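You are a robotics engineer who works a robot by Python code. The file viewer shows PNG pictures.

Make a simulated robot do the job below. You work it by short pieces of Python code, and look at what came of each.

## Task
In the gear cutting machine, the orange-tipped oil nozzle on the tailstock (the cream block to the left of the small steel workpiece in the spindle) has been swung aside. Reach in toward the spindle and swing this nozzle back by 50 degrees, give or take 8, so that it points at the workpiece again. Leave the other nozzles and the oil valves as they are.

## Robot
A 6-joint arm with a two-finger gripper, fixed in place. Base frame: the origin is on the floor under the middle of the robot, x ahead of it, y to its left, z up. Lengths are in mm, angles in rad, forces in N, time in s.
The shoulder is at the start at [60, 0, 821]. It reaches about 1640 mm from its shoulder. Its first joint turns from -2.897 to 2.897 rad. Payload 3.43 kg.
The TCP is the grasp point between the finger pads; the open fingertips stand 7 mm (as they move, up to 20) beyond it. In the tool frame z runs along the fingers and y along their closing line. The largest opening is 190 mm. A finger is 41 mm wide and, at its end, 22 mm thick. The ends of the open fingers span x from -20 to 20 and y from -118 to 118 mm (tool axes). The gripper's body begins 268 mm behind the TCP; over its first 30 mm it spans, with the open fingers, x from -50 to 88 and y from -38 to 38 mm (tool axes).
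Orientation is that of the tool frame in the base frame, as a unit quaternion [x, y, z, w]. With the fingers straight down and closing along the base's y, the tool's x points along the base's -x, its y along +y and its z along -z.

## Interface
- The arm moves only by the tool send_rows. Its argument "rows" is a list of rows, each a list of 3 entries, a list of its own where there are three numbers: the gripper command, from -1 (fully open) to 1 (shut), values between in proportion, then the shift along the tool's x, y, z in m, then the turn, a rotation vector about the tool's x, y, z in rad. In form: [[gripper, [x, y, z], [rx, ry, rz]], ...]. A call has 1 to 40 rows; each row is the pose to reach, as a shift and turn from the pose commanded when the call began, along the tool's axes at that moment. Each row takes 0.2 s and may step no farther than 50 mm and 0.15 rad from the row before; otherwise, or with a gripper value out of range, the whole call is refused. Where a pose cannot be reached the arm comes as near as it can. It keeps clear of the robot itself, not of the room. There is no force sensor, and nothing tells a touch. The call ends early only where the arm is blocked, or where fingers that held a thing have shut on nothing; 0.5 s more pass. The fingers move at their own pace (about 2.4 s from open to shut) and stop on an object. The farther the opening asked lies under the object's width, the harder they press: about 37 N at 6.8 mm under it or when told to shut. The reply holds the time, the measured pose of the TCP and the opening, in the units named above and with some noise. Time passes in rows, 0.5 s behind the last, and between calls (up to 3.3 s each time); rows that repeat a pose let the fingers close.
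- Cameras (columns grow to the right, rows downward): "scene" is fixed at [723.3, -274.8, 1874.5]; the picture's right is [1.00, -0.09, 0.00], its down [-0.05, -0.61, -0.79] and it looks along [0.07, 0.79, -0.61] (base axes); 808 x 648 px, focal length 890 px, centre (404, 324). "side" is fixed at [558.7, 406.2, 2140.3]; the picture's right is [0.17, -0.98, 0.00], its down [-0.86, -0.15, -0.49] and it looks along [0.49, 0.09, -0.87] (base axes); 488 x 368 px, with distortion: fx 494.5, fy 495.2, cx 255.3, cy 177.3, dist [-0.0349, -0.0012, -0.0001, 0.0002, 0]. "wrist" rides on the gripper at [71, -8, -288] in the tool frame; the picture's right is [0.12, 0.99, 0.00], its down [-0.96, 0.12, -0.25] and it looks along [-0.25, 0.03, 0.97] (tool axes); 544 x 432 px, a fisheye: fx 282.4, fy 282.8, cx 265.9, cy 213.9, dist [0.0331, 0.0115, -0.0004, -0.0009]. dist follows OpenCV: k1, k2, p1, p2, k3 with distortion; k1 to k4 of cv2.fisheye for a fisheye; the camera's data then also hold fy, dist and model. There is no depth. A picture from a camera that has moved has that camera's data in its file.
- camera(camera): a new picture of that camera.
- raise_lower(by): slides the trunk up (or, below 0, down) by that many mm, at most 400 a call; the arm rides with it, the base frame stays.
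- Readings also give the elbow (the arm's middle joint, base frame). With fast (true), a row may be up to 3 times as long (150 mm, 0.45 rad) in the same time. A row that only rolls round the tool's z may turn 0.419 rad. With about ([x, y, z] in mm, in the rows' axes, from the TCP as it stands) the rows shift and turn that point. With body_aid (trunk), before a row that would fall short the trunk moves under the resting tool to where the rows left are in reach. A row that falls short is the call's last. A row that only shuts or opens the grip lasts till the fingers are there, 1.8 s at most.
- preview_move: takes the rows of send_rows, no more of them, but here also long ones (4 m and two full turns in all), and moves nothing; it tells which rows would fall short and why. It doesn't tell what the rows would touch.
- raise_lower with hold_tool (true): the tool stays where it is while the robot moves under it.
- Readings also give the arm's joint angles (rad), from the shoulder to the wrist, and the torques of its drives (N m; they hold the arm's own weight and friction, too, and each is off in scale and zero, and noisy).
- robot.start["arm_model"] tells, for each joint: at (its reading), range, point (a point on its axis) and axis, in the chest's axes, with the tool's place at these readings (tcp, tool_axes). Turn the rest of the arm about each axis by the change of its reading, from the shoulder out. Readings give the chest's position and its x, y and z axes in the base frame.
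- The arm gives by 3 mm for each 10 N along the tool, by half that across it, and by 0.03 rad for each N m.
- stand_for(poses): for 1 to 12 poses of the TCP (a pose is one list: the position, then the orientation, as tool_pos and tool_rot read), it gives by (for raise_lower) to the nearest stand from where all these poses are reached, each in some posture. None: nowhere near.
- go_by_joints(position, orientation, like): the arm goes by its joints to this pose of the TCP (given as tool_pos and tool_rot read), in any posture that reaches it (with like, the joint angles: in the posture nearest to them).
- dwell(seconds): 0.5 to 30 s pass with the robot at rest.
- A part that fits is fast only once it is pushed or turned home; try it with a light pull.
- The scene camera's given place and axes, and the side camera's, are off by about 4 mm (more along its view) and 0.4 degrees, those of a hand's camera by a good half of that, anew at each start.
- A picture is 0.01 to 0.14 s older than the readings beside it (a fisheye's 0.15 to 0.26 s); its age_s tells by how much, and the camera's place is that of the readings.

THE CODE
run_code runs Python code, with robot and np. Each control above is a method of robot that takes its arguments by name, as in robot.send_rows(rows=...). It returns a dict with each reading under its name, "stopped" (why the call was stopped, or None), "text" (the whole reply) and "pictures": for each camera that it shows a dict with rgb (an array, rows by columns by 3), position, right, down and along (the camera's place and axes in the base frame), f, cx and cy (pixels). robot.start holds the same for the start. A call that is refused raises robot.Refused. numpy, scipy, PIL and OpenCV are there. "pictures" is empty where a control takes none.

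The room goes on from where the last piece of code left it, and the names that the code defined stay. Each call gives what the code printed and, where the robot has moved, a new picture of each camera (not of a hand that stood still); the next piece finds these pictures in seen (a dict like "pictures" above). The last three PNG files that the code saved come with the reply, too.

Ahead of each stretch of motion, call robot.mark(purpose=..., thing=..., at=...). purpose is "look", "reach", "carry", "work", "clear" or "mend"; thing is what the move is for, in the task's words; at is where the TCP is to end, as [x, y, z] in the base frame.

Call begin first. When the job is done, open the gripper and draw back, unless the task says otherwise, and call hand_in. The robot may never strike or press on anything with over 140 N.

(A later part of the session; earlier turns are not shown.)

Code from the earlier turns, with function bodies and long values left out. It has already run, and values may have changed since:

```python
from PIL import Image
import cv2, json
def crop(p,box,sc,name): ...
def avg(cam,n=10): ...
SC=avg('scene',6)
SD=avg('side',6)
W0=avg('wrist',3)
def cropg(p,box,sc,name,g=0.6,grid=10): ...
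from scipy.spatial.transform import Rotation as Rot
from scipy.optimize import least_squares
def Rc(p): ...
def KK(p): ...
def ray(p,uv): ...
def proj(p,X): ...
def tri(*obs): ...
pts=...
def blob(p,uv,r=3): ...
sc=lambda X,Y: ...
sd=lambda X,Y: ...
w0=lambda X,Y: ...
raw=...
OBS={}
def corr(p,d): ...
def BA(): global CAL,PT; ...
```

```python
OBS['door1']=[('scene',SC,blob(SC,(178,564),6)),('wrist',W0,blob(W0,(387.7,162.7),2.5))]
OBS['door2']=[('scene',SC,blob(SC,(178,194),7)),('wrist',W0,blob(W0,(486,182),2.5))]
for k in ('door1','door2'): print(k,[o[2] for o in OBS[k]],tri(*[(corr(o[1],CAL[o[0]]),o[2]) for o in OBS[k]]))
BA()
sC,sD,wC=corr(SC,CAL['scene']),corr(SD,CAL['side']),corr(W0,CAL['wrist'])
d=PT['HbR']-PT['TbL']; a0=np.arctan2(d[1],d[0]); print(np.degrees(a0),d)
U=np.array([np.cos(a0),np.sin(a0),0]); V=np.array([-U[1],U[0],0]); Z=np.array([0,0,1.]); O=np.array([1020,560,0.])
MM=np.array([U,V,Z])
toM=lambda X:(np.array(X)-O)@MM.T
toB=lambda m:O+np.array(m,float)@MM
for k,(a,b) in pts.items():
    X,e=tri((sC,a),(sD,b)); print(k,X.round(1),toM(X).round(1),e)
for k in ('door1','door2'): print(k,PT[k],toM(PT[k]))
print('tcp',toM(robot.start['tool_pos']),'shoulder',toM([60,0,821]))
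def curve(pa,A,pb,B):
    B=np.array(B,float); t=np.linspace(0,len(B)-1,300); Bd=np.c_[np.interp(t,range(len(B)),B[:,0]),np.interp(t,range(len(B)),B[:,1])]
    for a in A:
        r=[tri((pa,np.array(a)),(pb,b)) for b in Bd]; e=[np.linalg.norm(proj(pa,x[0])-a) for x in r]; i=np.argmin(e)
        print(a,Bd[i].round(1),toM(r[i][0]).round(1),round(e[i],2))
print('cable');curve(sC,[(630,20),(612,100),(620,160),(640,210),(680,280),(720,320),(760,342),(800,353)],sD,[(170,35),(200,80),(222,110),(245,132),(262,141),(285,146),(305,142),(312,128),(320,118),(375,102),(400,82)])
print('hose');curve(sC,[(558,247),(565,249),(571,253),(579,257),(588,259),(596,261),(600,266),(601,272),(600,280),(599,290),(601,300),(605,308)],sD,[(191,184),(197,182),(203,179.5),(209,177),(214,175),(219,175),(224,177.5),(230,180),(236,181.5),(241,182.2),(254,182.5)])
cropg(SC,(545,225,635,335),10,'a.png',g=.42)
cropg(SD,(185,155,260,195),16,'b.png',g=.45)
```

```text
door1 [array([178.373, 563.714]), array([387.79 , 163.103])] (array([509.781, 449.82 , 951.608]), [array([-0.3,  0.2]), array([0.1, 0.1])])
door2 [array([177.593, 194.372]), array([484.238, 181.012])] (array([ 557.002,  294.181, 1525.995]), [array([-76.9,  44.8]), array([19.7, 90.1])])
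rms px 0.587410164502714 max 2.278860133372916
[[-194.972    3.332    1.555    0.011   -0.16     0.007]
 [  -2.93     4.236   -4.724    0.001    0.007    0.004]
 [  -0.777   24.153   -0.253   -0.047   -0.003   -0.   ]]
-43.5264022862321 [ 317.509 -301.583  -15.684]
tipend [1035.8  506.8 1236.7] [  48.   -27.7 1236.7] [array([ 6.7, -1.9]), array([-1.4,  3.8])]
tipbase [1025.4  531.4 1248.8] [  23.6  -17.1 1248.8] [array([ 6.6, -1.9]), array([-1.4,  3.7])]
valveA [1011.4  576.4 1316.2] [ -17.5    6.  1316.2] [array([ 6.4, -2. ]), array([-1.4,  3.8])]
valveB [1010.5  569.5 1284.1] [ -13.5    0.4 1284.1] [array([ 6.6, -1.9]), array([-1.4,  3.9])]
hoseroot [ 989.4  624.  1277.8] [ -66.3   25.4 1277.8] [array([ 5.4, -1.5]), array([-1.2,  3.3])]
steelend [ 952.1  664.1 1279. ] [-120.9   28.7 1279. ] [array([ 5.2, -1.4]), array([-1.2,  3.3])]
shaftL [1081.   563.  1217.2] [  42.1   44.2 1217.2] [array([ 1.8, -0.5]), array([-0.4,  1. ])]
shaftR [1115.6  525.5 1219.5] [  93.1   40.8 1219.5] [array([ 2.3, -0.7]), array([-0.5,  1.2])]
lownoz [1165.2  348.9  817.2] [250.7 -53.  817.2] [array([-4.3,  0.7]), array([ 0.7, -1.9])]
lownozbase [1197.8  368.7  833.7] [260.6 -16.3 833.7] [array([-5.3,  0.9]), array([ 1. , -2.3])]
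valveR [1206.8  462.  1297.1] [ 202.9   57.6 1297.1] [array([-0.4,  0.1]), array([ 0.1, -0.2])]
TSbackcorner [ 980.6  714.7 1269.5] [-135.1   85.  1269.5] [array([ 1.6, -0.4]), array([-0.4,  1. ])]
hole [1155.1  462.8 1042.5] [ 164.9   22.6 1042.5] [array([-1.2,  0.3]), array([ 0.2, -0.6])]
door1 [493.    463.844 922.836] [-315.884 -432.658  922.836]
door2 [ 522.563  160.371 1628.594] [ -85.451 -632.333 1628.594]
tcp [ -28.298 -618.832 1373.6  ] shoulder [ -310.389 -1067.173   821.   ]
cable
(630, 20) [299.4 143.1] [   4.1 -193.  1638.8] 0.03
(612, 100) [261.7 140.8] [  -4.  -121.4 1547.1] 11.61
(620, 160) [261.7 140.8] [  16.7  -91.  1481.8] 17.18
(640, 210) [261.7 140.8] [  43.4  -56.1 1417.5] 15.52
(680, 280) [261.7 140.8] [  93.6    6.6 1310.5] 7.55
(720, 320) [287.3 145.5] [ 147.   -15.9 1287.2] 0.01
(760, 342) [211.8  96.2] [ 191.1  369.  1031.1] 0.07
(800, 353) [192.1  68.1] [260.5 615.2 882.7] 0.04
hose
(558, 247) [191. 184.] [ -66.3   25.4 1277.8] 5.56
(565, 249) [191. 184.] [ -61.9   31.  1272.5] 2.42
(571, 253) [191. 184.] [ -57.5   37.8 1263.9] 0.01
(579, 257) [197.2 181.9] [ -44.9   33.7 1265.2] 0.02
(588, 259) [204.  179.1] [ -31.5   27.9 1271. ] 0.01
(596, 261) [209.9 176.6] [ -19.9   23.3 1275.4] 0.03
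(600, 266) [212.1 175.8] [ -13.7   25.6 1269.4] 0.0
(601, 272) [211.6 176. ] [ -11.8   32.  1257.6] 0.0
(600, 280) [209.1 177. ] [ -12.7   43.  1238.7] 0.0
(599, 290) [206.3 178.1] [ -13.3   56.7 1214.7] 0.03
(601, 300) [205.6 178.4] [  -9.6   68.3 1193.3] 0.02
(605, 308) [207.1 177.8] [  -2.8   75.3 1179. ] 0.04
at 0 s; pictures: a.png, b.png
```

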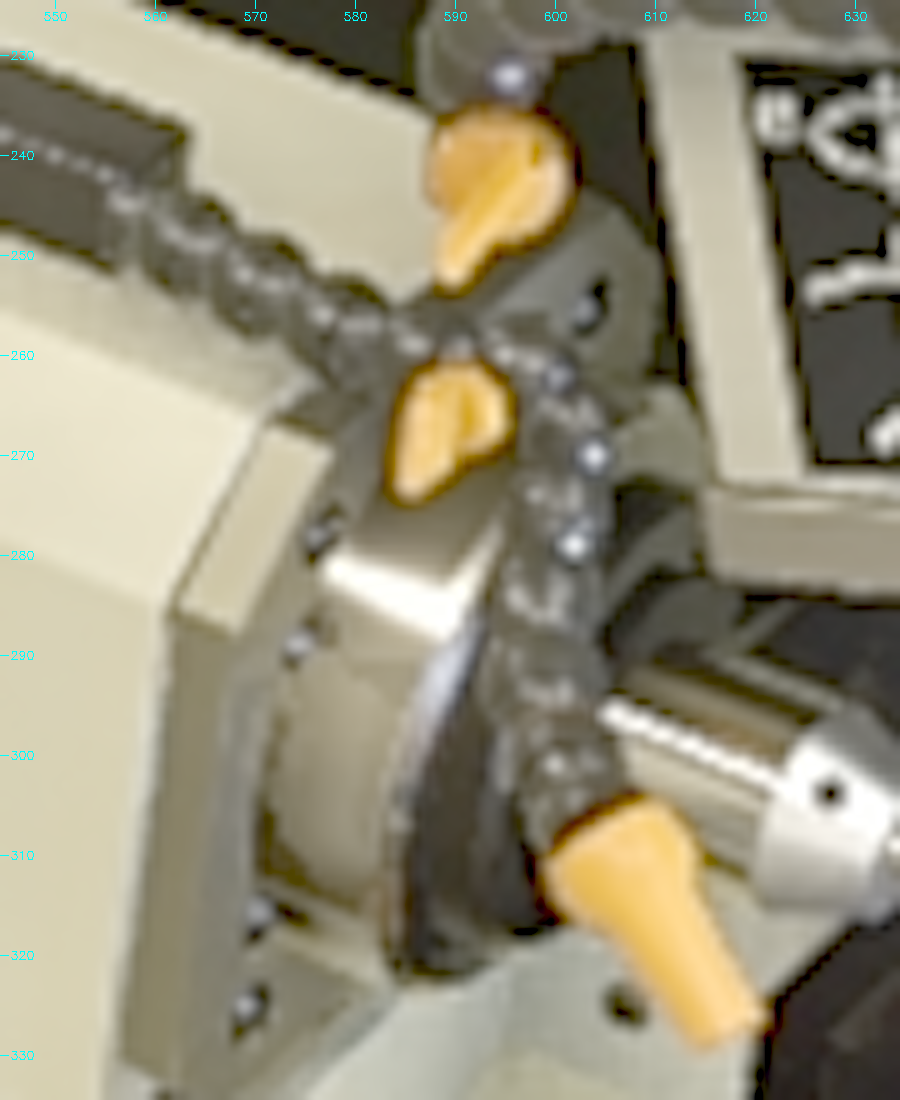

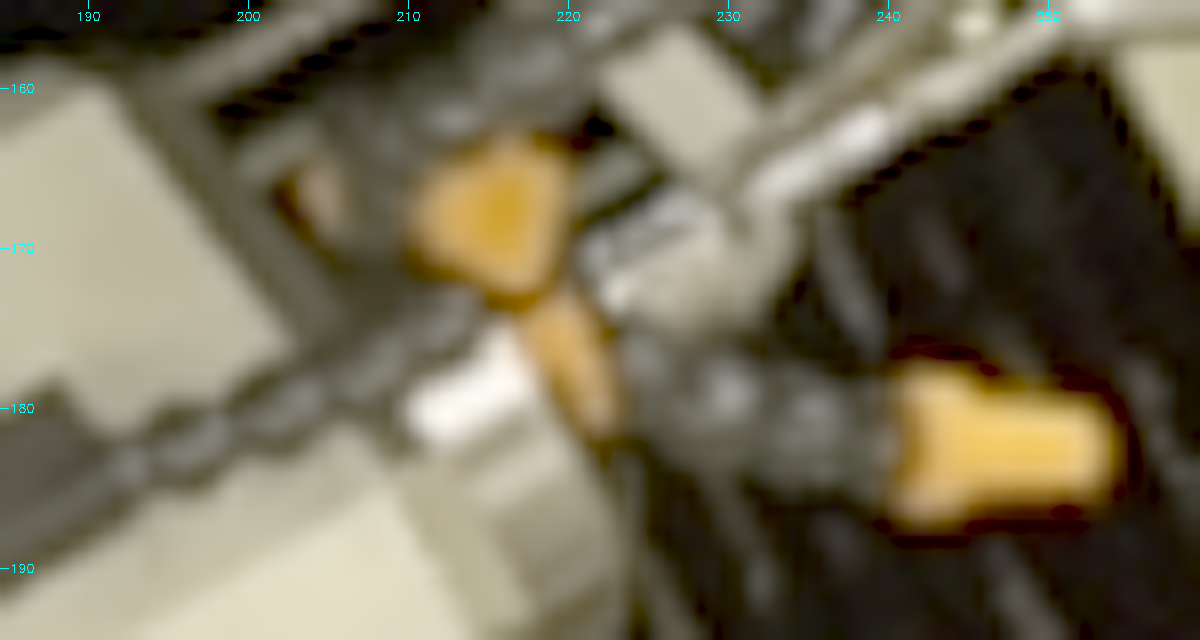

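```python
del OBS['door2']
BA()
sC,sD,wC=corr(SC,CAL['scene']),corr(SD,CAL['side']),corr(W0,CAL['wrist'])
d=PT['HbR']-PT['TbL']; a0=np.arctan2(d[1],d[0]); print(np.degrees(a0),d)
U=np.array([np.cos(a0),np.sin(a0),0]); V=np.array([-U[1],U[0],0]); MM=np.array([U,V,Z])
for k,(a,b) in pts.items():
    X,e=tri((sC,a),(sD,b)); print(k,X.round(1),toM(X).round(1),e)
print('door1',toM(PT['door1']))
def onplane(p,uv,ax,val):
    o,d=ray(p,uv); o=toM(o); d=MM@d; return o+d*(val-o[ax])/d[ax]
ud=toM(PT['door1'])[0]
for uv in [(172,585),(135,510),(125,400),(130,300),(160,195),(200,90),(255,0)]: print('frame',onplane(sC,uv,0,ud).round(0))
print('tcp',toM(robot.start['tool_pos']),'shoulder',toM([60,0,821]))
print('cable');curve(sC,[(630,20),(612,100),(620,160),(640,210),(680,280),(720,320),(760,342),(800,353)],sD,[(170,35),(200,80),(222,110),(245,132),(262,141),(285,146),(305,142),(312,128),(320,118),(375,102),(400,82)])
print('hose');curve(sC,[(558,247),(565,249),(571,253),(579,257),(588,259),(596,261),(600,266),(601,272),(600,280),(599,290),(601,300),(605,308)],sD,[(191,184),(197,182),(203,179.5),(209,177),(214,175),(219,175),(224,177.5),(230,180),(236,181.5),(241,182.2),(254,182.5)])
cropg(SC,(560,0,808,400),3,'a.png',g=.5,grid=20)
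cropg(W0,(0,0,544,432),2,'b.png',g=.6,grid=40)
cropg(SD,(0,0,488,368),2,'c.png',g=.6,grid=40)
```

```text
rms px 0.05327541144265098 max 0.14709538808347133
[[ 1.333  0.288  1.423  0.001 -0.005 -0.001]
 [ 0.361  0.66  -1.355  0.001 -0.001  0.005]
 [ 0.145 -0.129 -0.391 -0.    -0.001 -0.001]]
-44.75436344678966 [ 294.314 -291.802    1.465]
tipend [1039.4  493.1 1257.4] [  60.9  -33.8 1257.4] [array([-0.,  0.]), array([ 0., -0.])]
tipbase [1029.8  517.4 1267.8] [  36.9  -23.3 1267.8] [array([ 0.1, -0. ]), array([-0.,  0.])]
valveA [1020.2  563.4 1327.7] [  -2.2    2.6 1327.7] [array([-0.6,  0.3]), array([ 0.1, -0.4])]
valveB [1017.   555.7 1299.2] [   0.8   -5.2 1299.2] [array([ 0.1, -0. ]), array([-0.,  0.])]
hoseroot [ 993.9  609.1 1293.9] [ -53.1   16.5 1293.9] [array([ 0.3, -0.2]), array([-0. ,  0.2])]
steelend [ 956.5  648.2 1295.9] [-107.1   17.9 1295.9] [array([ 0.5, -0.2]), array([-0. ,  0.3])]
shaftL [1077.2  548.4 1239.2] [  48.8   32.  1239.2] [array([-0.4,  0.2]), array([ 0. , -0.2])]
shaftR [1110.1  511.4 1242.5] [  98.2   29.  1242.5] [array([ 0.2, -0.1]), array([-0. ,  0.1])]
lownoz [1130.2  340.9  898.4] [232.5 -78.  898.4] [array([-1.6,  0.6]), array([ 0.1, -0.8])]
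lownozbase [1158.7  359.8  913.8] [239.5 -44.5 913.8] [array([-1.2,  0.5]), array([ 0.1, -0.6])]
valveR [1200.8  450.8 1313.2] [ 205.3   49.7 1313.2] [array([-1. ,  0.5]), array([ 0.1, -0.5])]
TSbackcorner [ 980.   697.7 1287.1] [-125.3   69.6 1287.1] [array([-0.1,  0.1]), array([ 0. , -0.1])]
hole [1133.6  449.1 1089.6] [ 158.8    1.3 1089.6] [array([-0.1,  0. ]), array([ 0., -0.])]
door1 [-284.429 -437.987  952.8  ]
frame [-284. -453.  926.]
frame [-284. -474. 1087.]
frame [-284. -453. 1241.]
frame [-284. -422. 1353.]
frame [-284. -365. 1447.]
frame [-284. -301. 1532.]
frame [-284. -221. 1597.]
tcp [ -15.03  -619.296 1373.6  ] shoulder [ -287.448 -1073.58    821.   ]
cable
(630, 20) [198.1  77.1] [  -5.8   14.3 1577.3] 0.0
(612, 100) [309.6 132.8] [  70.1 -157.1 1572.9] 0.01
(620, 160) [296.  143.8] [  73.3 -129.7 1508.6] 0.06
(640, 210) [284.6 145.9] [  84.4  -91.4 1444.8] 0.03
(680, 280) [285.3 145.9] [ 123.   -49.8 1359.1] 0.0
(720, 320) [305.1 141.7] [ 172.3  -51.3 1333. ] 0.05
(760, 342) [229.1 116.8] [ 157.9  212.2 1134.3] 0.05
(800, 353) [318.9 119.4] [ 245.7   -8.6 1301.6] 0.18
hose
(558, 247) [191. 184.] [ -53.1   16.5 1293.9] 0.38
(565, 249) [197. 182.] [ -41.6   11.9 1297.8] 0.02
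(571, 253) [201.  180.3] [ -32.8   11.5 1296. ] 0.01
(579, 257) [206.9 177.9] [ -20.7    9.3 1296.5] 0.01
(588, 259) [216.6 175. ] [  -3.9   -1.1 1306.1] 0.0
(596, 261) [218.9 175. ] [   2.8    0.3 1303.7] 2.83
(600, 266) [218.9 175. ] [   5.6    5.5 1294.9] 3.47
(601, 272) [218.9 175. ] [   7.3    9.4 1285.8] 2.55
(600, 280) [218.9 175. ] [   8.4   13.  1274.4] 0.27
(599, 290) [227.5 179. ] [  17.5   -4.7 1273.9] 0.02
(601, 300) [207.1 177.8] [  -2.2   49.5 1220. ] 0.01
(605, 308) [207.1 177.8] [   1.4   57.6 1204.7] 0.04
at 0 s; pictures: a.png, b.png, c.png
```

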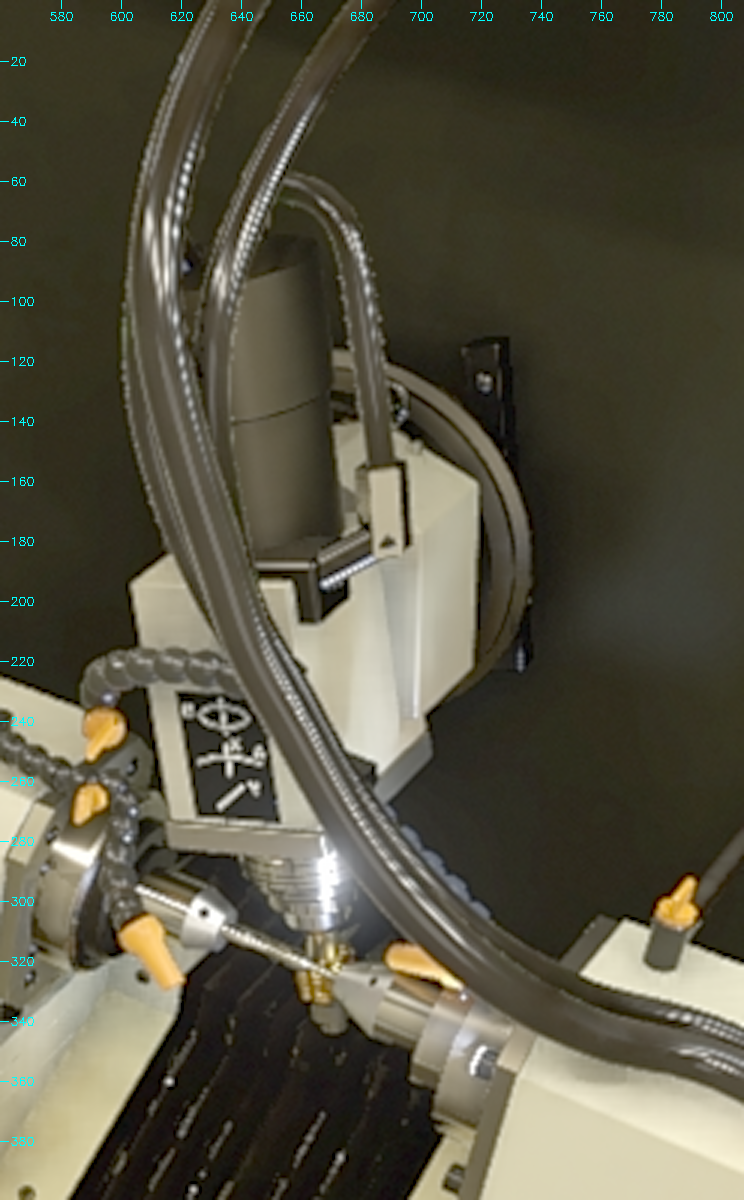

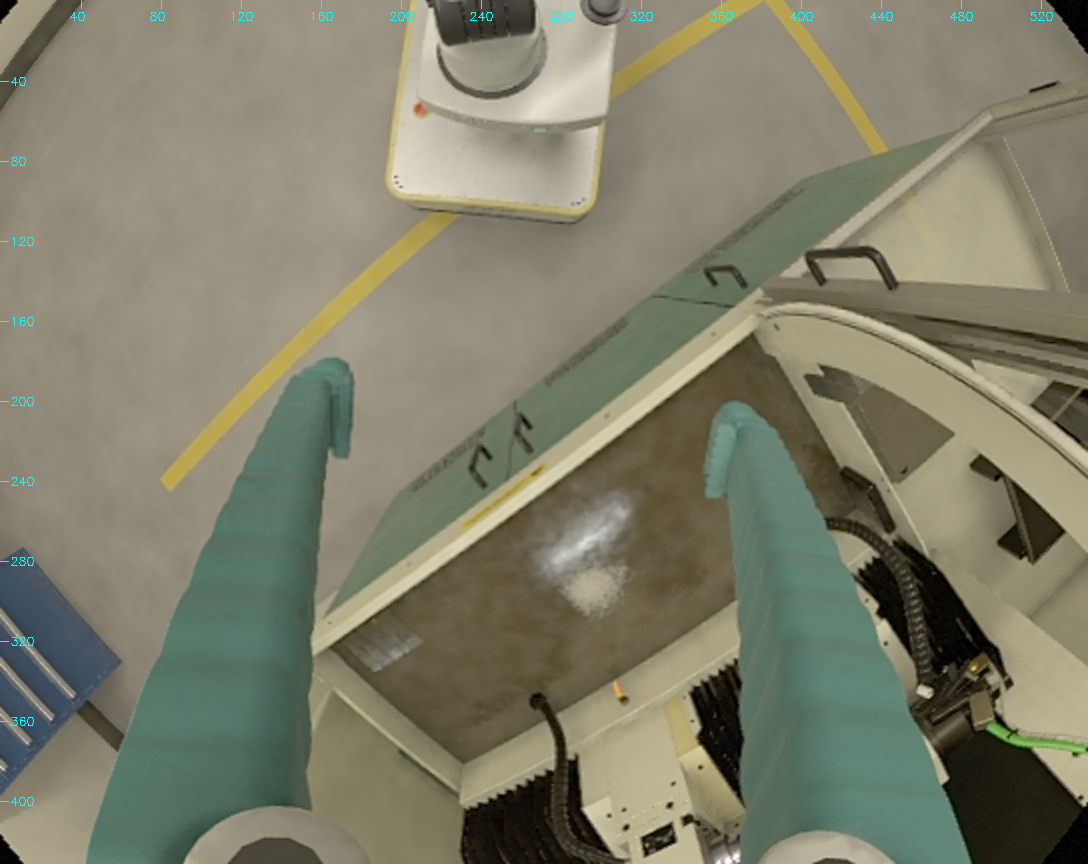

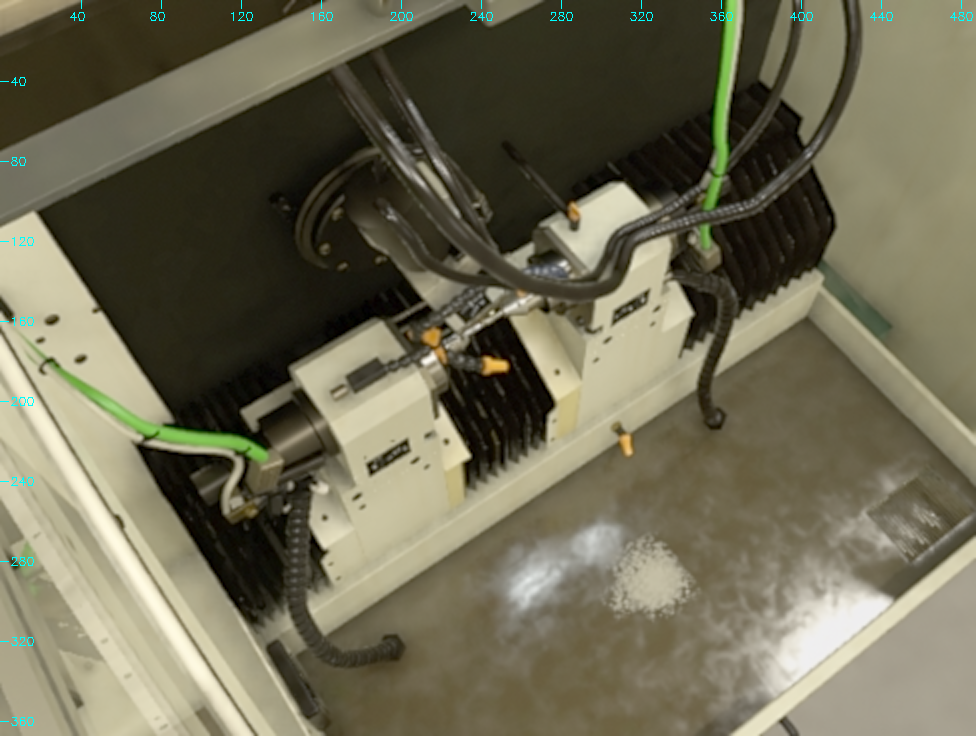

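```python
def toolR(az,pitch):
    a,p=np.radians([az,pitch]); z=np.array([np.cos(p)*np.cos(a),np.cos(p)*np.sin(a),-np.sin(p)]); y=np.array([-np.sin(a),np.cos(a),0]); return Rot.from_matrix(np.c_[np.cross(y,z),y,z])
CMD=[np.array(robot.start['tool_pos']),Rot.from_quat(robot.start['tool_rot'])]
def mkrows(poses):
    p0,R0=CMD
    return [[float(g),(R0.inv().apply(p-p0)/1000).tolist(),(R0.inv()*R).as_rotvec().tolist()] for g,p,R in poses]
def ease(n):
    t=np.arange(1,n+1)/n; return .5*t+.5*(3*t**2-2*t**3)
def line(p1,R1,g0,g1,n):
    p0,R0=CMD; rv=(R0.inv()*R1).as_rotvec()
    return [(g0+(g1-g0)*(i+1)/n,p0+(p1-p0)*s,R0*Rot.from_rotvec(rv*s)) for i,s in enumerate(ease(n))]
def send(poses):
    global last
    last=robot.send_rows(rows=mkrows(poses)); CMD[:]=[poses[-1][1],poses[-1][2]]
    print(last['text']); print('stopped',last['stopped'],'M',toM(last['tool_pos']),'err',np.array(last['tool_pos'])-CMD[0],(CMD[1].inv()*Rot.from_quat(last['tool_rot'])).as_rotvec()); return last
c=toB([62,-25,1262]); print(c,np.degrees(np.arctan2(c[1],c[0]-60)))
RT=toolR(27.5,28)
W1=toB([10,-180,1288])
P1=line(W1,RT,-1,0,16)
print(W1,robot.preview_move(rows=mkrows(P1))['text'])
for k,a,b in [('hobheadFL',(615,273.5),(231.5,163)),('labelBL',(625,271.5),(235,159.5))]:
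    X,e=tri((sC,a),(sD,b)); print(k,toM(X),e)
```

```text
[1046.426  498.594 1262.   ] 26.81455598063398
[ 900.369  425.136 1288.   ] every row is in reach
hobheadFL [  33.261    3.579 1301.98 ] [array([ 3.2, -1.7]), array([-0.3,  2. ])]
labelBL [  42.86     4.813 1307.411] [array([ 2. , -1.1]), array([-0.2,  1.3])]
at 0 s; pictures: scene, wrist, side
```

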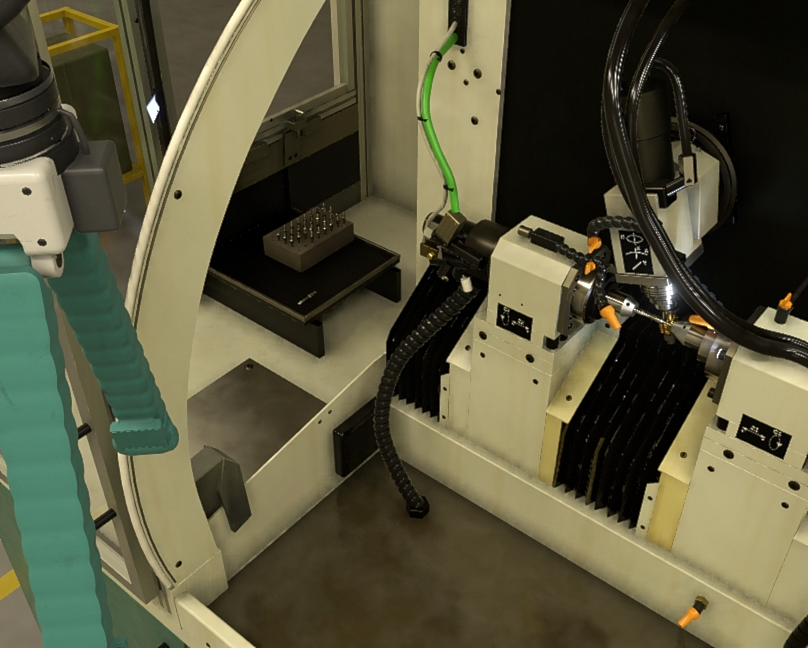

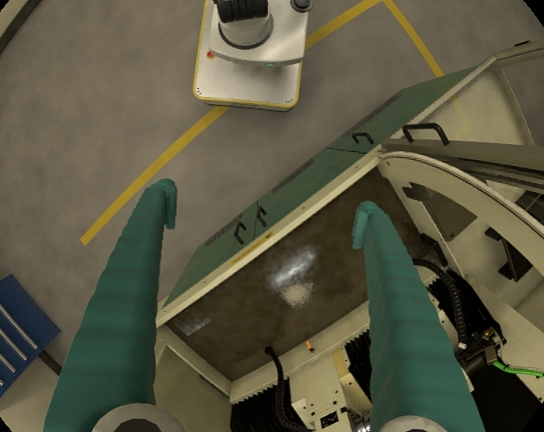

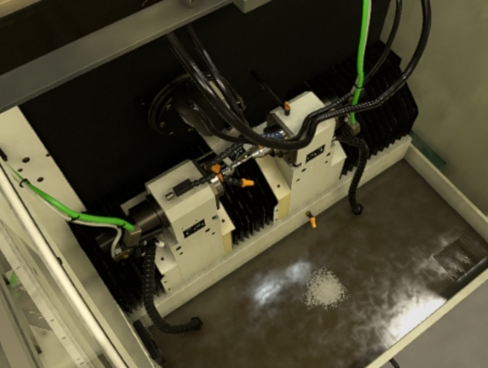

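```python
robot.mark(purpose='reach',thing='orange-tipped oil nozzle on the tailstock',at=W1.round(1).tolist())
send(P1)
W1p=avg('wrist',5); SC1=avg('scene',4); SD1=avg('side',4)
print(proj(W1p,toB([50,-28,1262])))
u,v=proj(W1p,toB([50,-10,1275])).astype(int)
cropg(W1p,(u-65,v-55,u+65,v+55),9,'a.png',g=.6)
```

```text
time: 3.8
tool_pos: [901.4, 425.7, 1288.6]
tool_rot: [-0.204, 0.833, 0.122, 0.5]
finger_gap: 95.1
joint angles: [-0.459, 0.023, 0.0, 1.723, 0.059, 0.316, -0.066]
joint torques: [0.15, -28.15, -1.48, -26.98, 0.04, -0.93, -0.06]
elbow: [117.4, 31.1, 1526.8]
joints allow a turn about the tool's z of: [3.142, -2.967]
trunk travel left (down, up): [-196.0, 44.0]
chest position: [0.3, 0.6, 820.7]
chest axes: [[1.0, 0.0, 0.0], [0.0, 1.0, -0.0001], [0.0, 0.0001, 1.0]]
stopped None M [  10.335 -178.873 1288.6  ] err [1.031 0.564 0.6  ] [ 0.     0.001 -0.001]
[267.559 220.781]
at 4 s; pictures: scene, wrist, side, a.png
```

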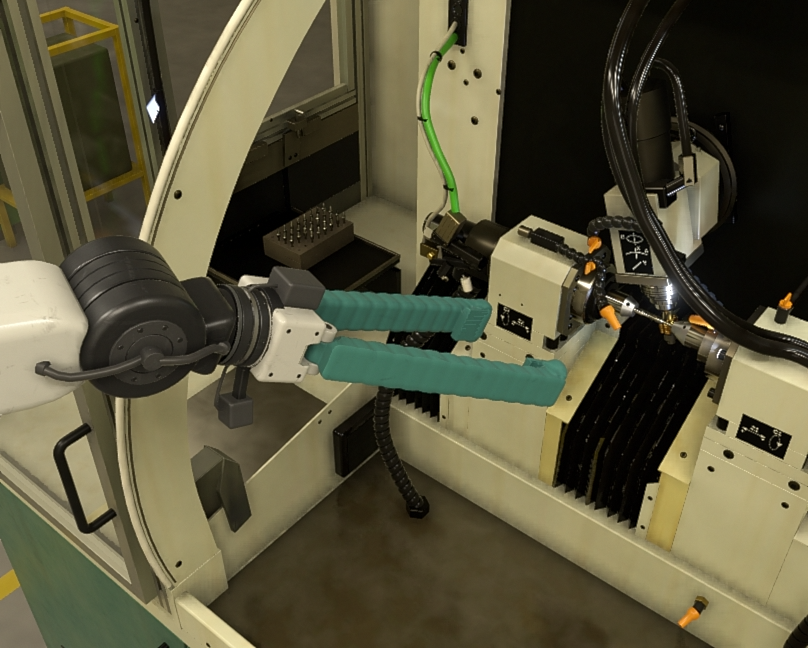

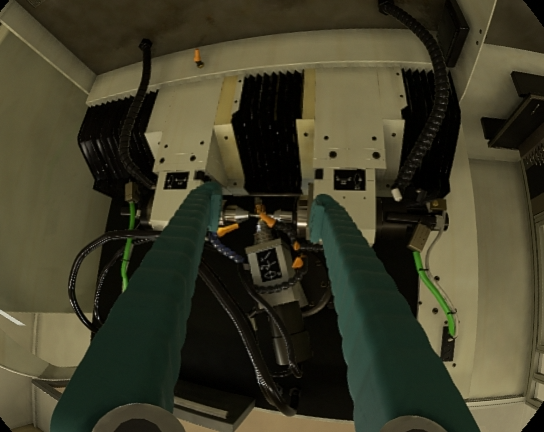

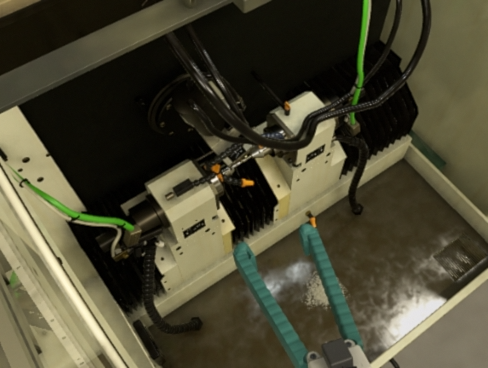

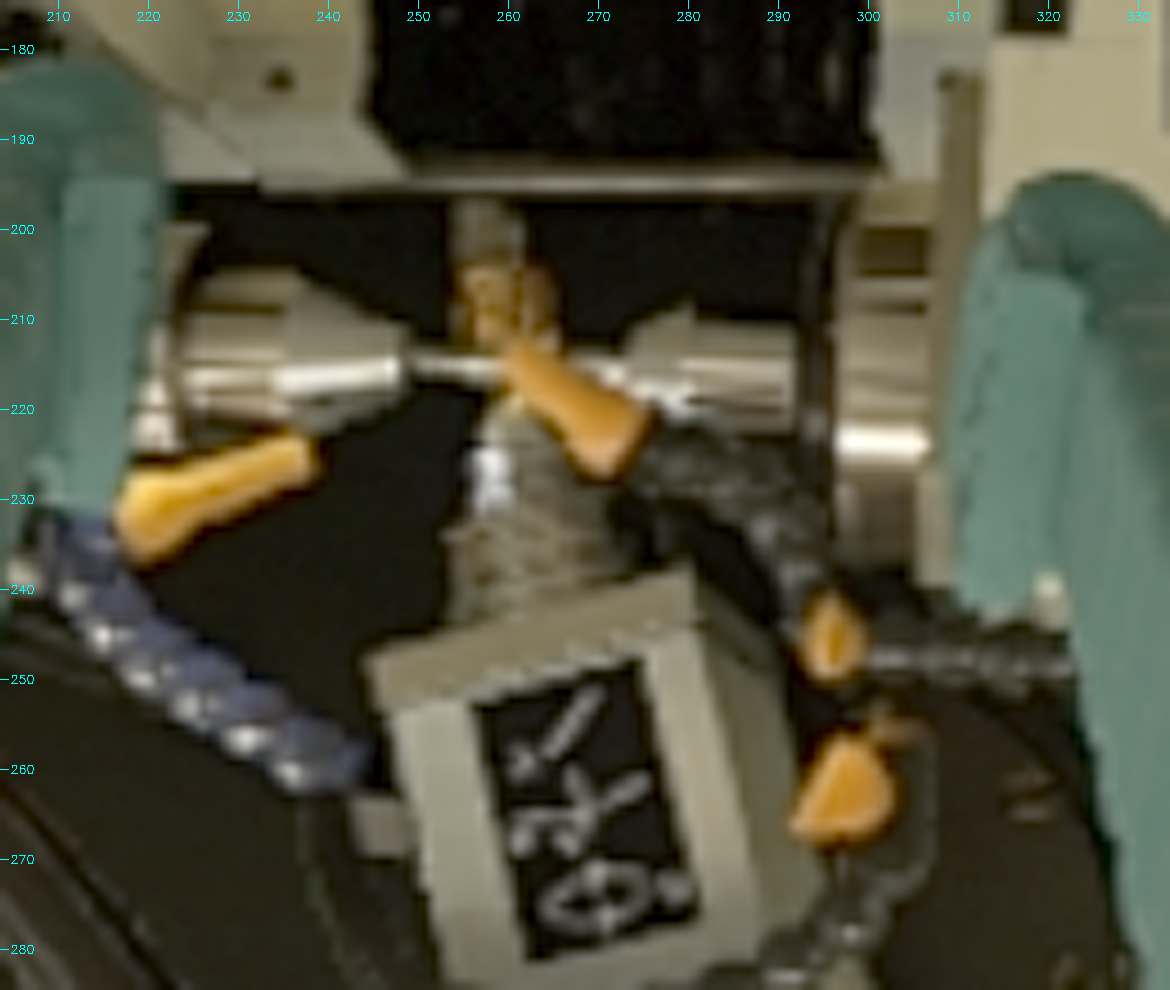

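```python
w1=corr(W1p,CAL['wrist'])
for k in ['TbL','TsL','TbR','TsR','TwR','TwL','Hw','HbL','HsL','HbR','HsR']:
    g=proj(w1,PT[k]); b=blob(W1p,g,5.5 if k[1]=='b' else 3.8); print(k,g.round(1),b.round(1))
    if np.linalg.norm(g-b)<3.5: OBS[k].append(('wrist',W1p,b))
BA()
sC,sD,w1=corr(SC,CAL['scene']),corr(SD,CAL['side']),corr(W1p,CAL['wrist'])
for k,c in {'tipend':(260.5,214.3),'tipbase':(273.3,224.3),'valveA':(297.5,262.5),'valveB':(296,246),'shaftL':(273,216),'shaftR':(249,214.5)}.items():
    X,e=tri((sC,pts[k][0]),(sD,pts[k][1]),(w1,c)); print(k,toM(X).round(1),e)
for k,a,b in [('hobFL top',(615,273.3),(281,244)),('hobFL bot',(616,281.5),(279.8,237.7)),('hobFR bot',(667,285),(244,248)),('labelBL',(625,271.5),(275,247.7)),('labelBR',(653,274),(256,253)),('labelTL',(618,230),(282,276.5)),('hob',(665,327),(259.5,209))]:
    X,e=tri((sC,a),(w1,b)); print(k,toM(X).round(1),e)
HW=[(322,248),(310,248),(300,247.5),(295,245),(292.5,239),(289,233),(284,229),(278,226.5),(273.3,224.3)]
print('hose side-wrist');curve(sD,[(197,182),(203,179.5),(209,177),(214,175),(224,177.5),(230,180),(236,181.5),(241,182.2)],w1,HW)
print('hose scene-wrist');curve(sC,[(565,249),(571,253),(579,257),(588,259),(596,261),(600,266),(601,272),(600,280),(599,290),(601,300),(605,308)],w1,HW)
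cropg(W1p,(250,205,330,280),14,'a.png',g=.4)
cropg(SC1,(420,270,600,420),6,'b.png',g=.8)
cropg(W1p,(150,200,350,420),5,'c.png',g=.45,grid=20)
```

```text
TbL [378.6 157.4] [375.8 154.9]
TsL [376.7 140.4] [373.7 138.1]
TbR [335.  156.4] [332.5 154.1]
TsR [328.3 139.6] [325.8 137.4]
TwR [308.  135.8] [305.6 134.2]
TwL [396.2 136.9] [393.3 134.4]
Hw [227.6 138.6] [225.7 137.5]
HbL [194.  158.9] [192.4 157.8]
HsL [203.2 143.5] [201.6 142.5]
HbR [163.  160.9] [161.6 160.1]
HsR [167.  146.7] [165.6 145.9]
rms px 0.05000351921504327 max 0.11954501886577873
[[ 2.137  1.018  1.101  0.003 -0.009 -0.001]
 [ 0.913 -0.214  0.296 -0.001 -0.002  0.003]
 [ 0.512  1.058  1.078  0.001  0.001 -0.005]]
tipend [  64.5  -29.6 1253.7] [array([-0.5,  0.1]), array([-0.9,  0.1]), array([-1.3,  0. ])]
tipbase [  41.6  -21.1 1266.7] [array([-0.1, -0.5]), array([ 0.1, -0. ]), array([-0. , -0.3])]
valveA [   1.9    6.6 1324. ] [array([-0.6,  0.9]), array([-0.4, -0.3]), array([-0.4,  0.4])]
valveB [   5.2   -2.3 1297.2] [array([-0.1, -0.3]), array([-0.1,  0.1]), array([-0.3, -0.1])]
shaftL [  55.    32.9 1239.4] [array([ 0.1, -0.2]), array([ 1. , -0.4]), array([ 1.3, -0.2])]
shaftR [ 103.4   32.2 1239.5] [array([0.3, 0.4]), array([-0.1,  0.2]), array([0.1, 0.3])]
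hobFL top [  32.8   10.2 1293.7] [array([-0. , -0.1]), array([-0.1, -0.1])]
hobFL bot [  35.8   10.4 1283.1] [array([0. , 0.1]), array([0., 0.])]
hobFR bot [  96.5    8.2 1306. ] [array([0.2, 0.7]), array([0.3, 0.4])]
labelBL [  43.3   12.1 1300.1] [array([-0.1, -0.4]), array([-0.2, -0.2])]
labelBR [  76.1   12.  1311.5] [array([-0.2, -0.7]), array([-0.3, -0.4])]
labelTL [  26.2   12.4 1348.1] [array([-0., -0.]), array([-0., -0.])]
hob [  90.4   48.9 1222.1] [array([-0.2, -0.9]), array([-0.3, -0.5])]
hose side-wrist
(197, 182) [322. 248.] [ -36.8   14.8 1295.8] 0.16
(203, 179.5) [314.9 248. ] [ -24.9   12.2 1296.9] 0.05
(209, 177) [307.2 247.9] [ -12.3    9.8 1297.7] 0.02
(214, 175) [300.7 247.5] [  -1.8    7.8 1298.1] 0.04
(224, 177.5) [290.5 235.5] [  16.     0.9 1280.1] 0.0
(230, 180) [284.8 229.7] [  24.8   -6.9 1272.2] 0.01
(236, 181.5) [278.7 226.8] [  33.5  -15.6 1269.7] 0.0
(241, 182.2) [273.3 224.3] [  41.5  -21.5 1267.3] 0.02
hose scene-wrist
(565, 249) [322. 248.] [ -36.6   14.3 1295.9] 0.02
(571, 253) [315.3 248. ] [ -25.7    9.6 1297.2] 0.01
(579, 257) [307.7 247.9] [ -13.5    7.  1298.1] 0.02
(588, 259) [302.1 247.6] [  -3.5   10.7 1297.6] 0.05
(596, 261) [298.  246.5] [   4.4   16.1 1295.4] 0.03
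(600, 266) [294.5 243.7] [  10.6   15.7 1291.2] 0.03
(601, 272) [292.9 239.9] [  13.7   14.2 1284.9] 0.03
(600, 280) [290.4 235.4] [  17.3    7.3 1278.7] 0.05
(599, 290) [286.2 230.7] [  23.1   -3.8 1273.2] 0.05
(601, 300) [279.1 226.9] [  32.9  -15.6 1269.9] 0.04
(605, 308) [273.3 224.3] [  41.8  -21.6 1266.9] 0.46
at 4 s; pictures: a.png, b.png, c.png
```

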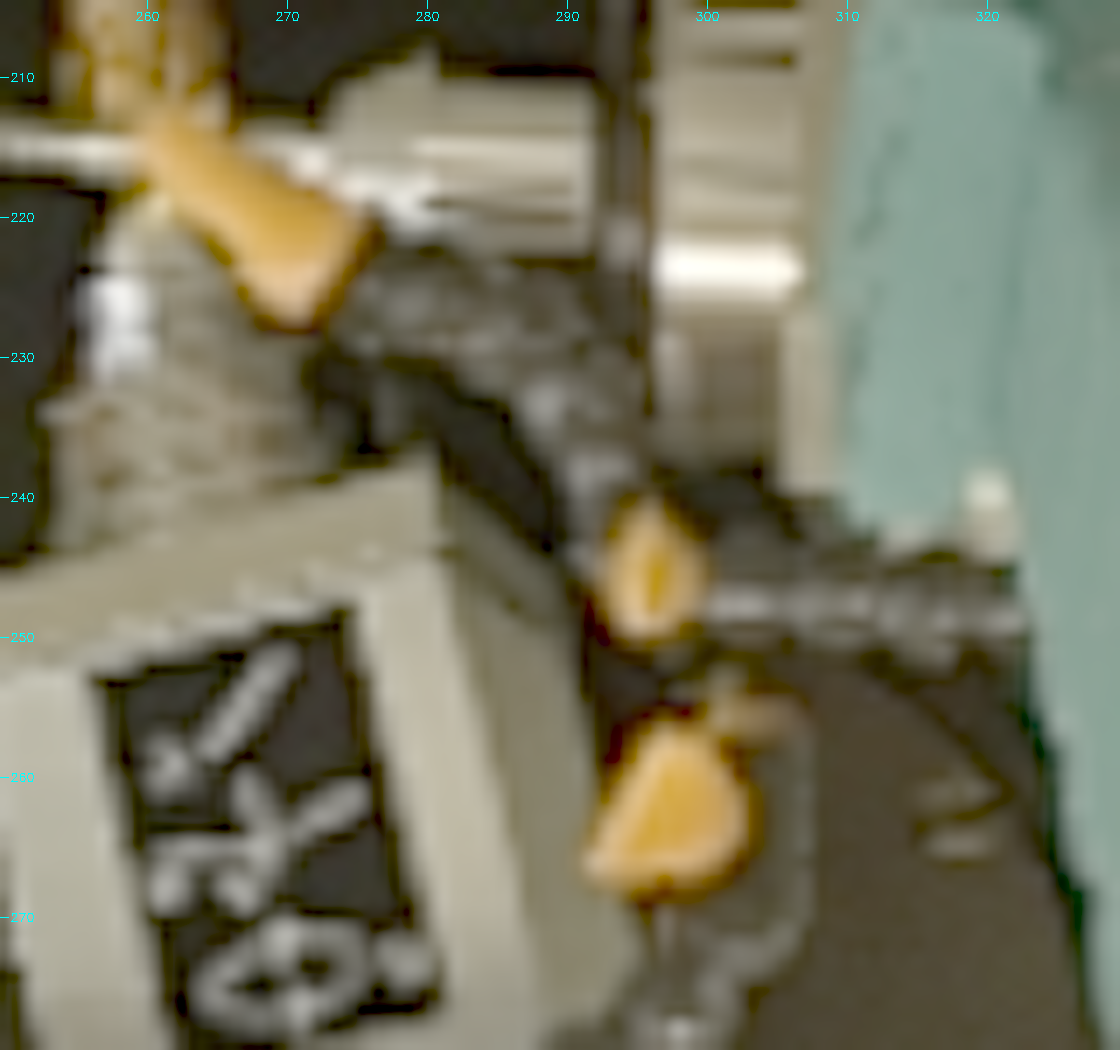

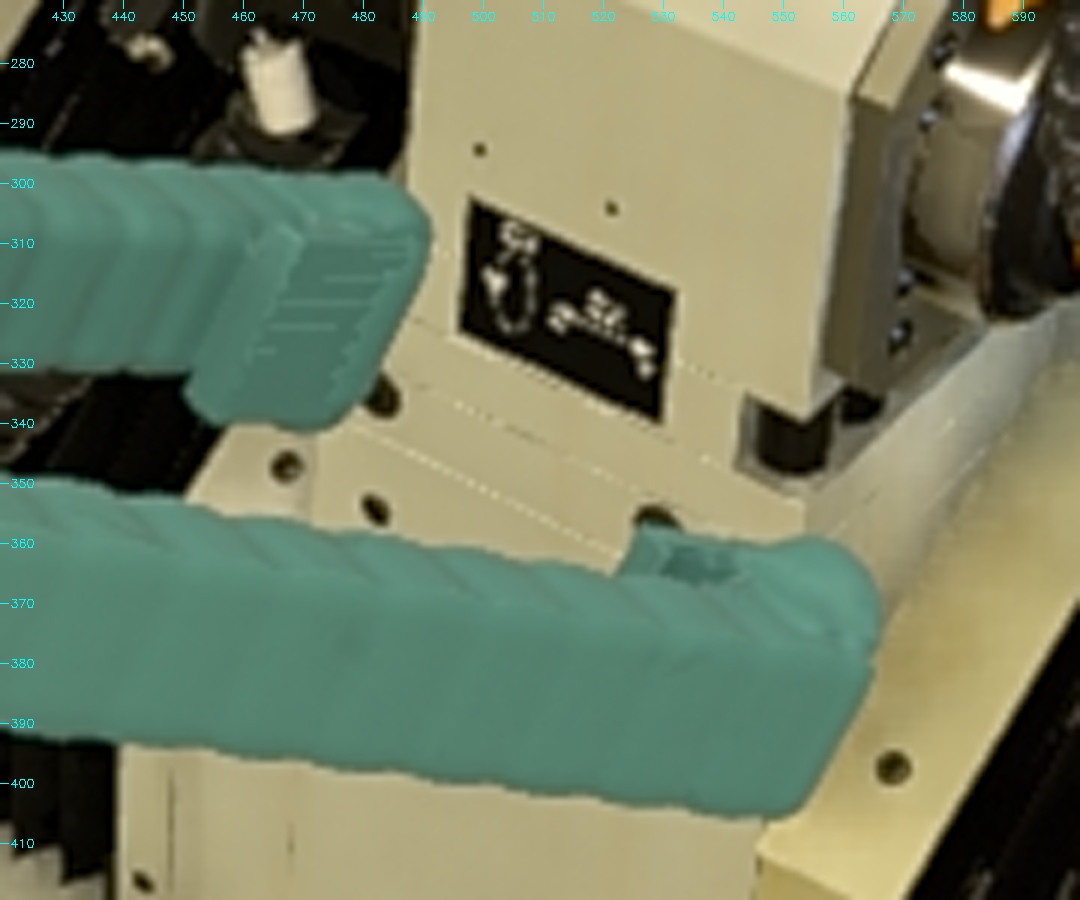

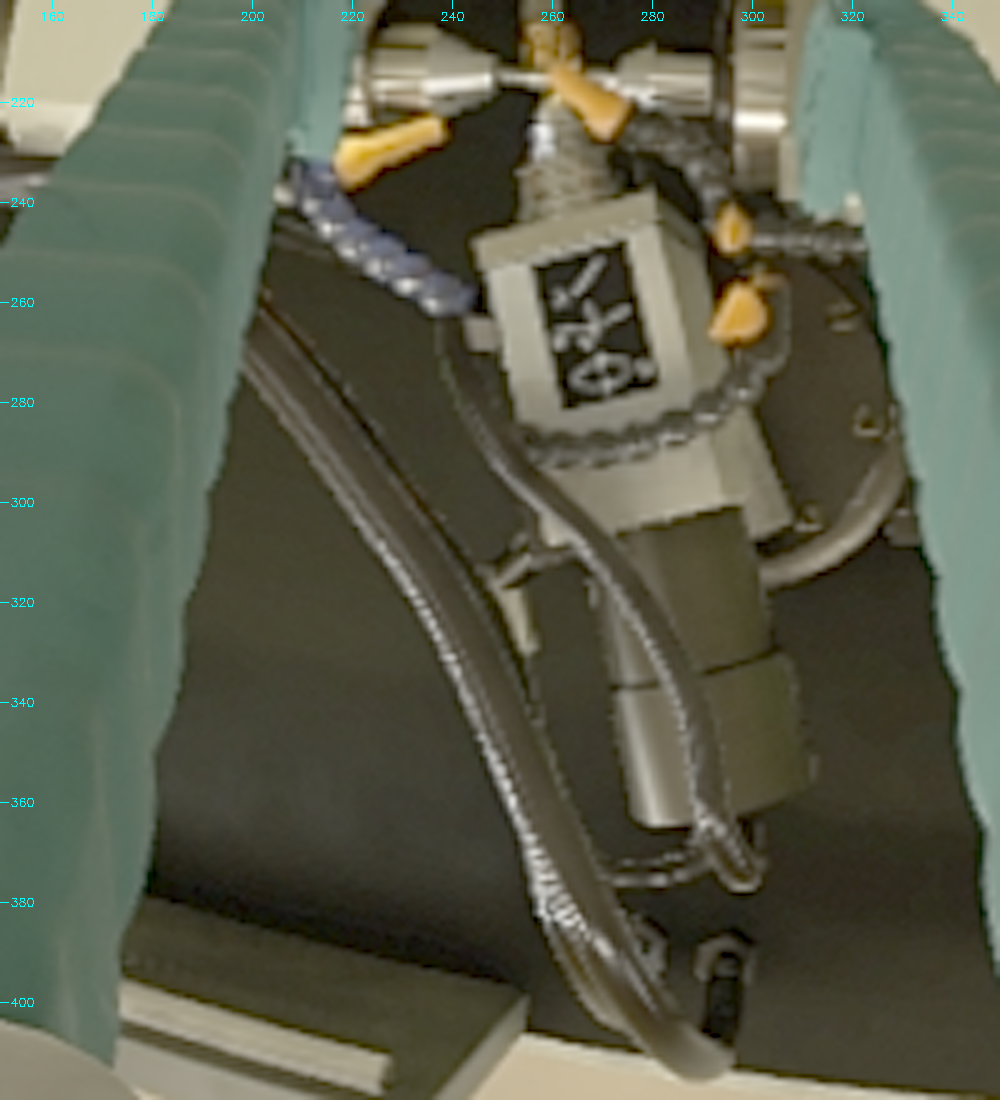

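```python
for k in ['TbL','TsL','TbR','TsR','TwR','TwL','Hw','HbL','HsL','HbR','HsR']:
    if not any(o[1] is W1p for o in OBS[k]):
        OBS[k].append(('wrist',W1p,blob(W1p,proj(w1,PT[k]),5.5 if k[1]=='b' else 3.8)))
BA()
sC,sD,w1=corr(SC,CAL['scene']),corr(SD,CAL['side']),corr(W1p,CAL['wrist'])
for k,a,b in [('other tip',(690,318),(238,225)),('cable1',(640,210),(229,318)),('cable2',(680,285),(203,272))]:
    X,e=tri((sC,a),(w1,b)); print(k,toM(X).round(1),e)
print('cable');curve(sC,[(612,100),(620,160),(640,210),(660,250),(680,283)],w1,[(195,262),(203,272),(222,303),(240,335),(255,370),(270,397)])
def orange(p):
    a=p.get('fl',p['rgb'].astype(float)); r,g,b=a[...,0],a[...,1],a[...,2]
    return r-g, r
def softmask(p,lo=8,hi=42):
    d,r=orange(p); return np.clip((d-lo)/(hi-lo),0,1)
def ndir(az,el): 
    a,e=np.radians([az,el]); return np.array([np.cos(e)*np.cos(a),np.cos(e)*np.sin(a),np.sin(e)])
def rings(x,sh):
    b=x[:3]; d=ndir(x[3],x[4]); e1=np.cross(d,Z); e1/=np.linalg.norm(e1); e2=np.cross(d,e1)
    L,r0,l1,l2,r2,r3=sh; t=np.linspace(0,2*np.pi,24,endpoint=False); c=np.outer(np.cos(t),e1)+np.outer(np.sin(t),e2)
    return [toB(b+d*l+c*r) for l,r in ((0,r0),(l1,r0),(l2,r2),(L,r3))]
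from scipy.spatial import ConvexHull
def sdf(p,x,sh,P):
    R=[proj(p,r) for r in rings(x,sh)]; o=[]
    for i in range(3):
        H=ConvexHull(np.r_[R[i],R[i+1]]).equations; o.append((P@H[:,:2].T+H[:,2]).max(1))
    return np.min(o,0)
def teal(p):
    a=p.get('fl',p['rgb'].astype(float)); m=((a[...,1]-a[...,0])>10).astype(np.uint8); return cv2.dilate(m,np.ones((3,3)))>0
def fitnoz(cams,x0,sh0,free=False,name='a.png'):
    x=np.array(x0,float); sh=np.array(sh0,float)
    for it,(band,soft) in enumerate(((7,1.5),(3,.5),(2.5,.45))):
        D=[]
        for p in cams:
            c=proj(p,toB(x[:3]+ndir(x[3],x[4])*13)).astype(int); Y,X=np.mgrid[c[1]-26:c[1]+27,c[0]-26:c[0]+27]; P=np.c_[X.ravel(),Y.ravel()]
            k=(sdf(p,x,sh,P)<band)&~teal(p)[P[:,1],P[:,0]]; P=P[k]; D.append((p,P,softmask(p)[P[:,1],P[:,0]]))
        def f(y):
            s=y[5:] if free else sh
            return np.concatenate([1/(1+np.exp(np.clip(sdf(p,y[:5],s,P)/soft,-30,30)))-m for p,P,m in D]+([(s-sh0)*.1] if free else []))
        r=least_squares(f,np.r_[x,sh] if free else x,diff_step=None,loss='soft_l1',f_scale=.3); x=r.x[:5]
        if free: sh=r.x[5:]
    ims=[]
    for p in cams:
        c=proj(p,toB(x[:3]+ndir(x[3],x[4])*13)).astype(int); box=(c[0]-25,c[1]-25,c[0]+25,c[1]+25); a=cropg(p,box,10,None,g=.7)
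        Y,X=np.mgrid[0:500,0:500]; s=sdf(p,x,sh,np.c_[(X.ravel()+.5)/10-.5+box[0],(Y.ravel()+.5)/10-.5+box[1]]).reshape(500,500); a[np.abs(s)<.06]=(0,0,255); ims.append(a)
    Image.fromarray(np.hstack(ims)).save(name)
    print('base',x[:3].round(1),'az,el',x[3:].round(1),'end',(x[:3]+ndir(x[3],x[4])*sh[0]).round(1),'shape',sh.round(1),'cost',round(r.cost,2)); return x,sh
N0,SH=fitnoz([sC,sD],[41.6,-21,1267,-22,-25],[28,8,8,12,5.5,4.2],True)
N0b,_=fitnoz([sC,sD,w1],N0,SH,False,'b.png')
N0c,_=fitnoz([corr(SC1,CAL['scene']),corr(SD1,CAL['side'])],N0,SH,False,'c.png')
```

```text
rms px 0.04892051152992599 max 0.1215503025685507
[[ 2.086  0.921  0.849  0.003 -0.01  -0.001]
 [ 0.776 -0.327 -0.048 -0.002 -0.002  0.003]
 [ 0.541  1.136  0.964  0.001  0.001 -0.006]]
other tip [ 122.9   32.1 1260.1] [array([-0. , -0.1]), array([-0. , -0.1])]
cable1 [  80.1  -60.4 1422.4] [array([1.9, 4.1]), array([1.9, 2.4])]
cable2 [ 134.   -58.7 1357.8] [array([0.5, 2. ]), array([0.8, 1.1])]
cable
(612, 100) [265. 388.] [  22.1  -44.8 1520.1] 0.1
(620, 160) [248.9 355.8] [  47.3  -59.6 1470.3] 0.14
(640, 210) [233.  322.5] [  76.9  -59.2 1425.2] 0.15
(660, 250) [218.  296.5] [ 105.3  -59.1 1390.1] 0.01
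(680, 283) [205.  275.2] [ 132.1  -57.3 1360.9] 0.11
base [  43.3  -21.3 1266. ] az,el [-27.6 -19. ] end [  66.   -33.2 1257.2] shape [27.1  8.7  5.6 10.5  6.4  4.9] cost 2.85
base [  42.3  -19.3 1264.7] az,el [-26.5 -21.9] end [  64.8  -30.5 1254.6] shape [27.1  8.7  5.6 10.5  6.4  4.9] cost 8.7
base [  43.3  -21.2 1265.7] az,el [-28.  -18.2] end [  66.   -33.3 1257.3] shape [27.1  8.7  5.6 10.5  6.4  4.9] cost 2.8
at 4 s; pictures: a.png, b.png, c.png
```

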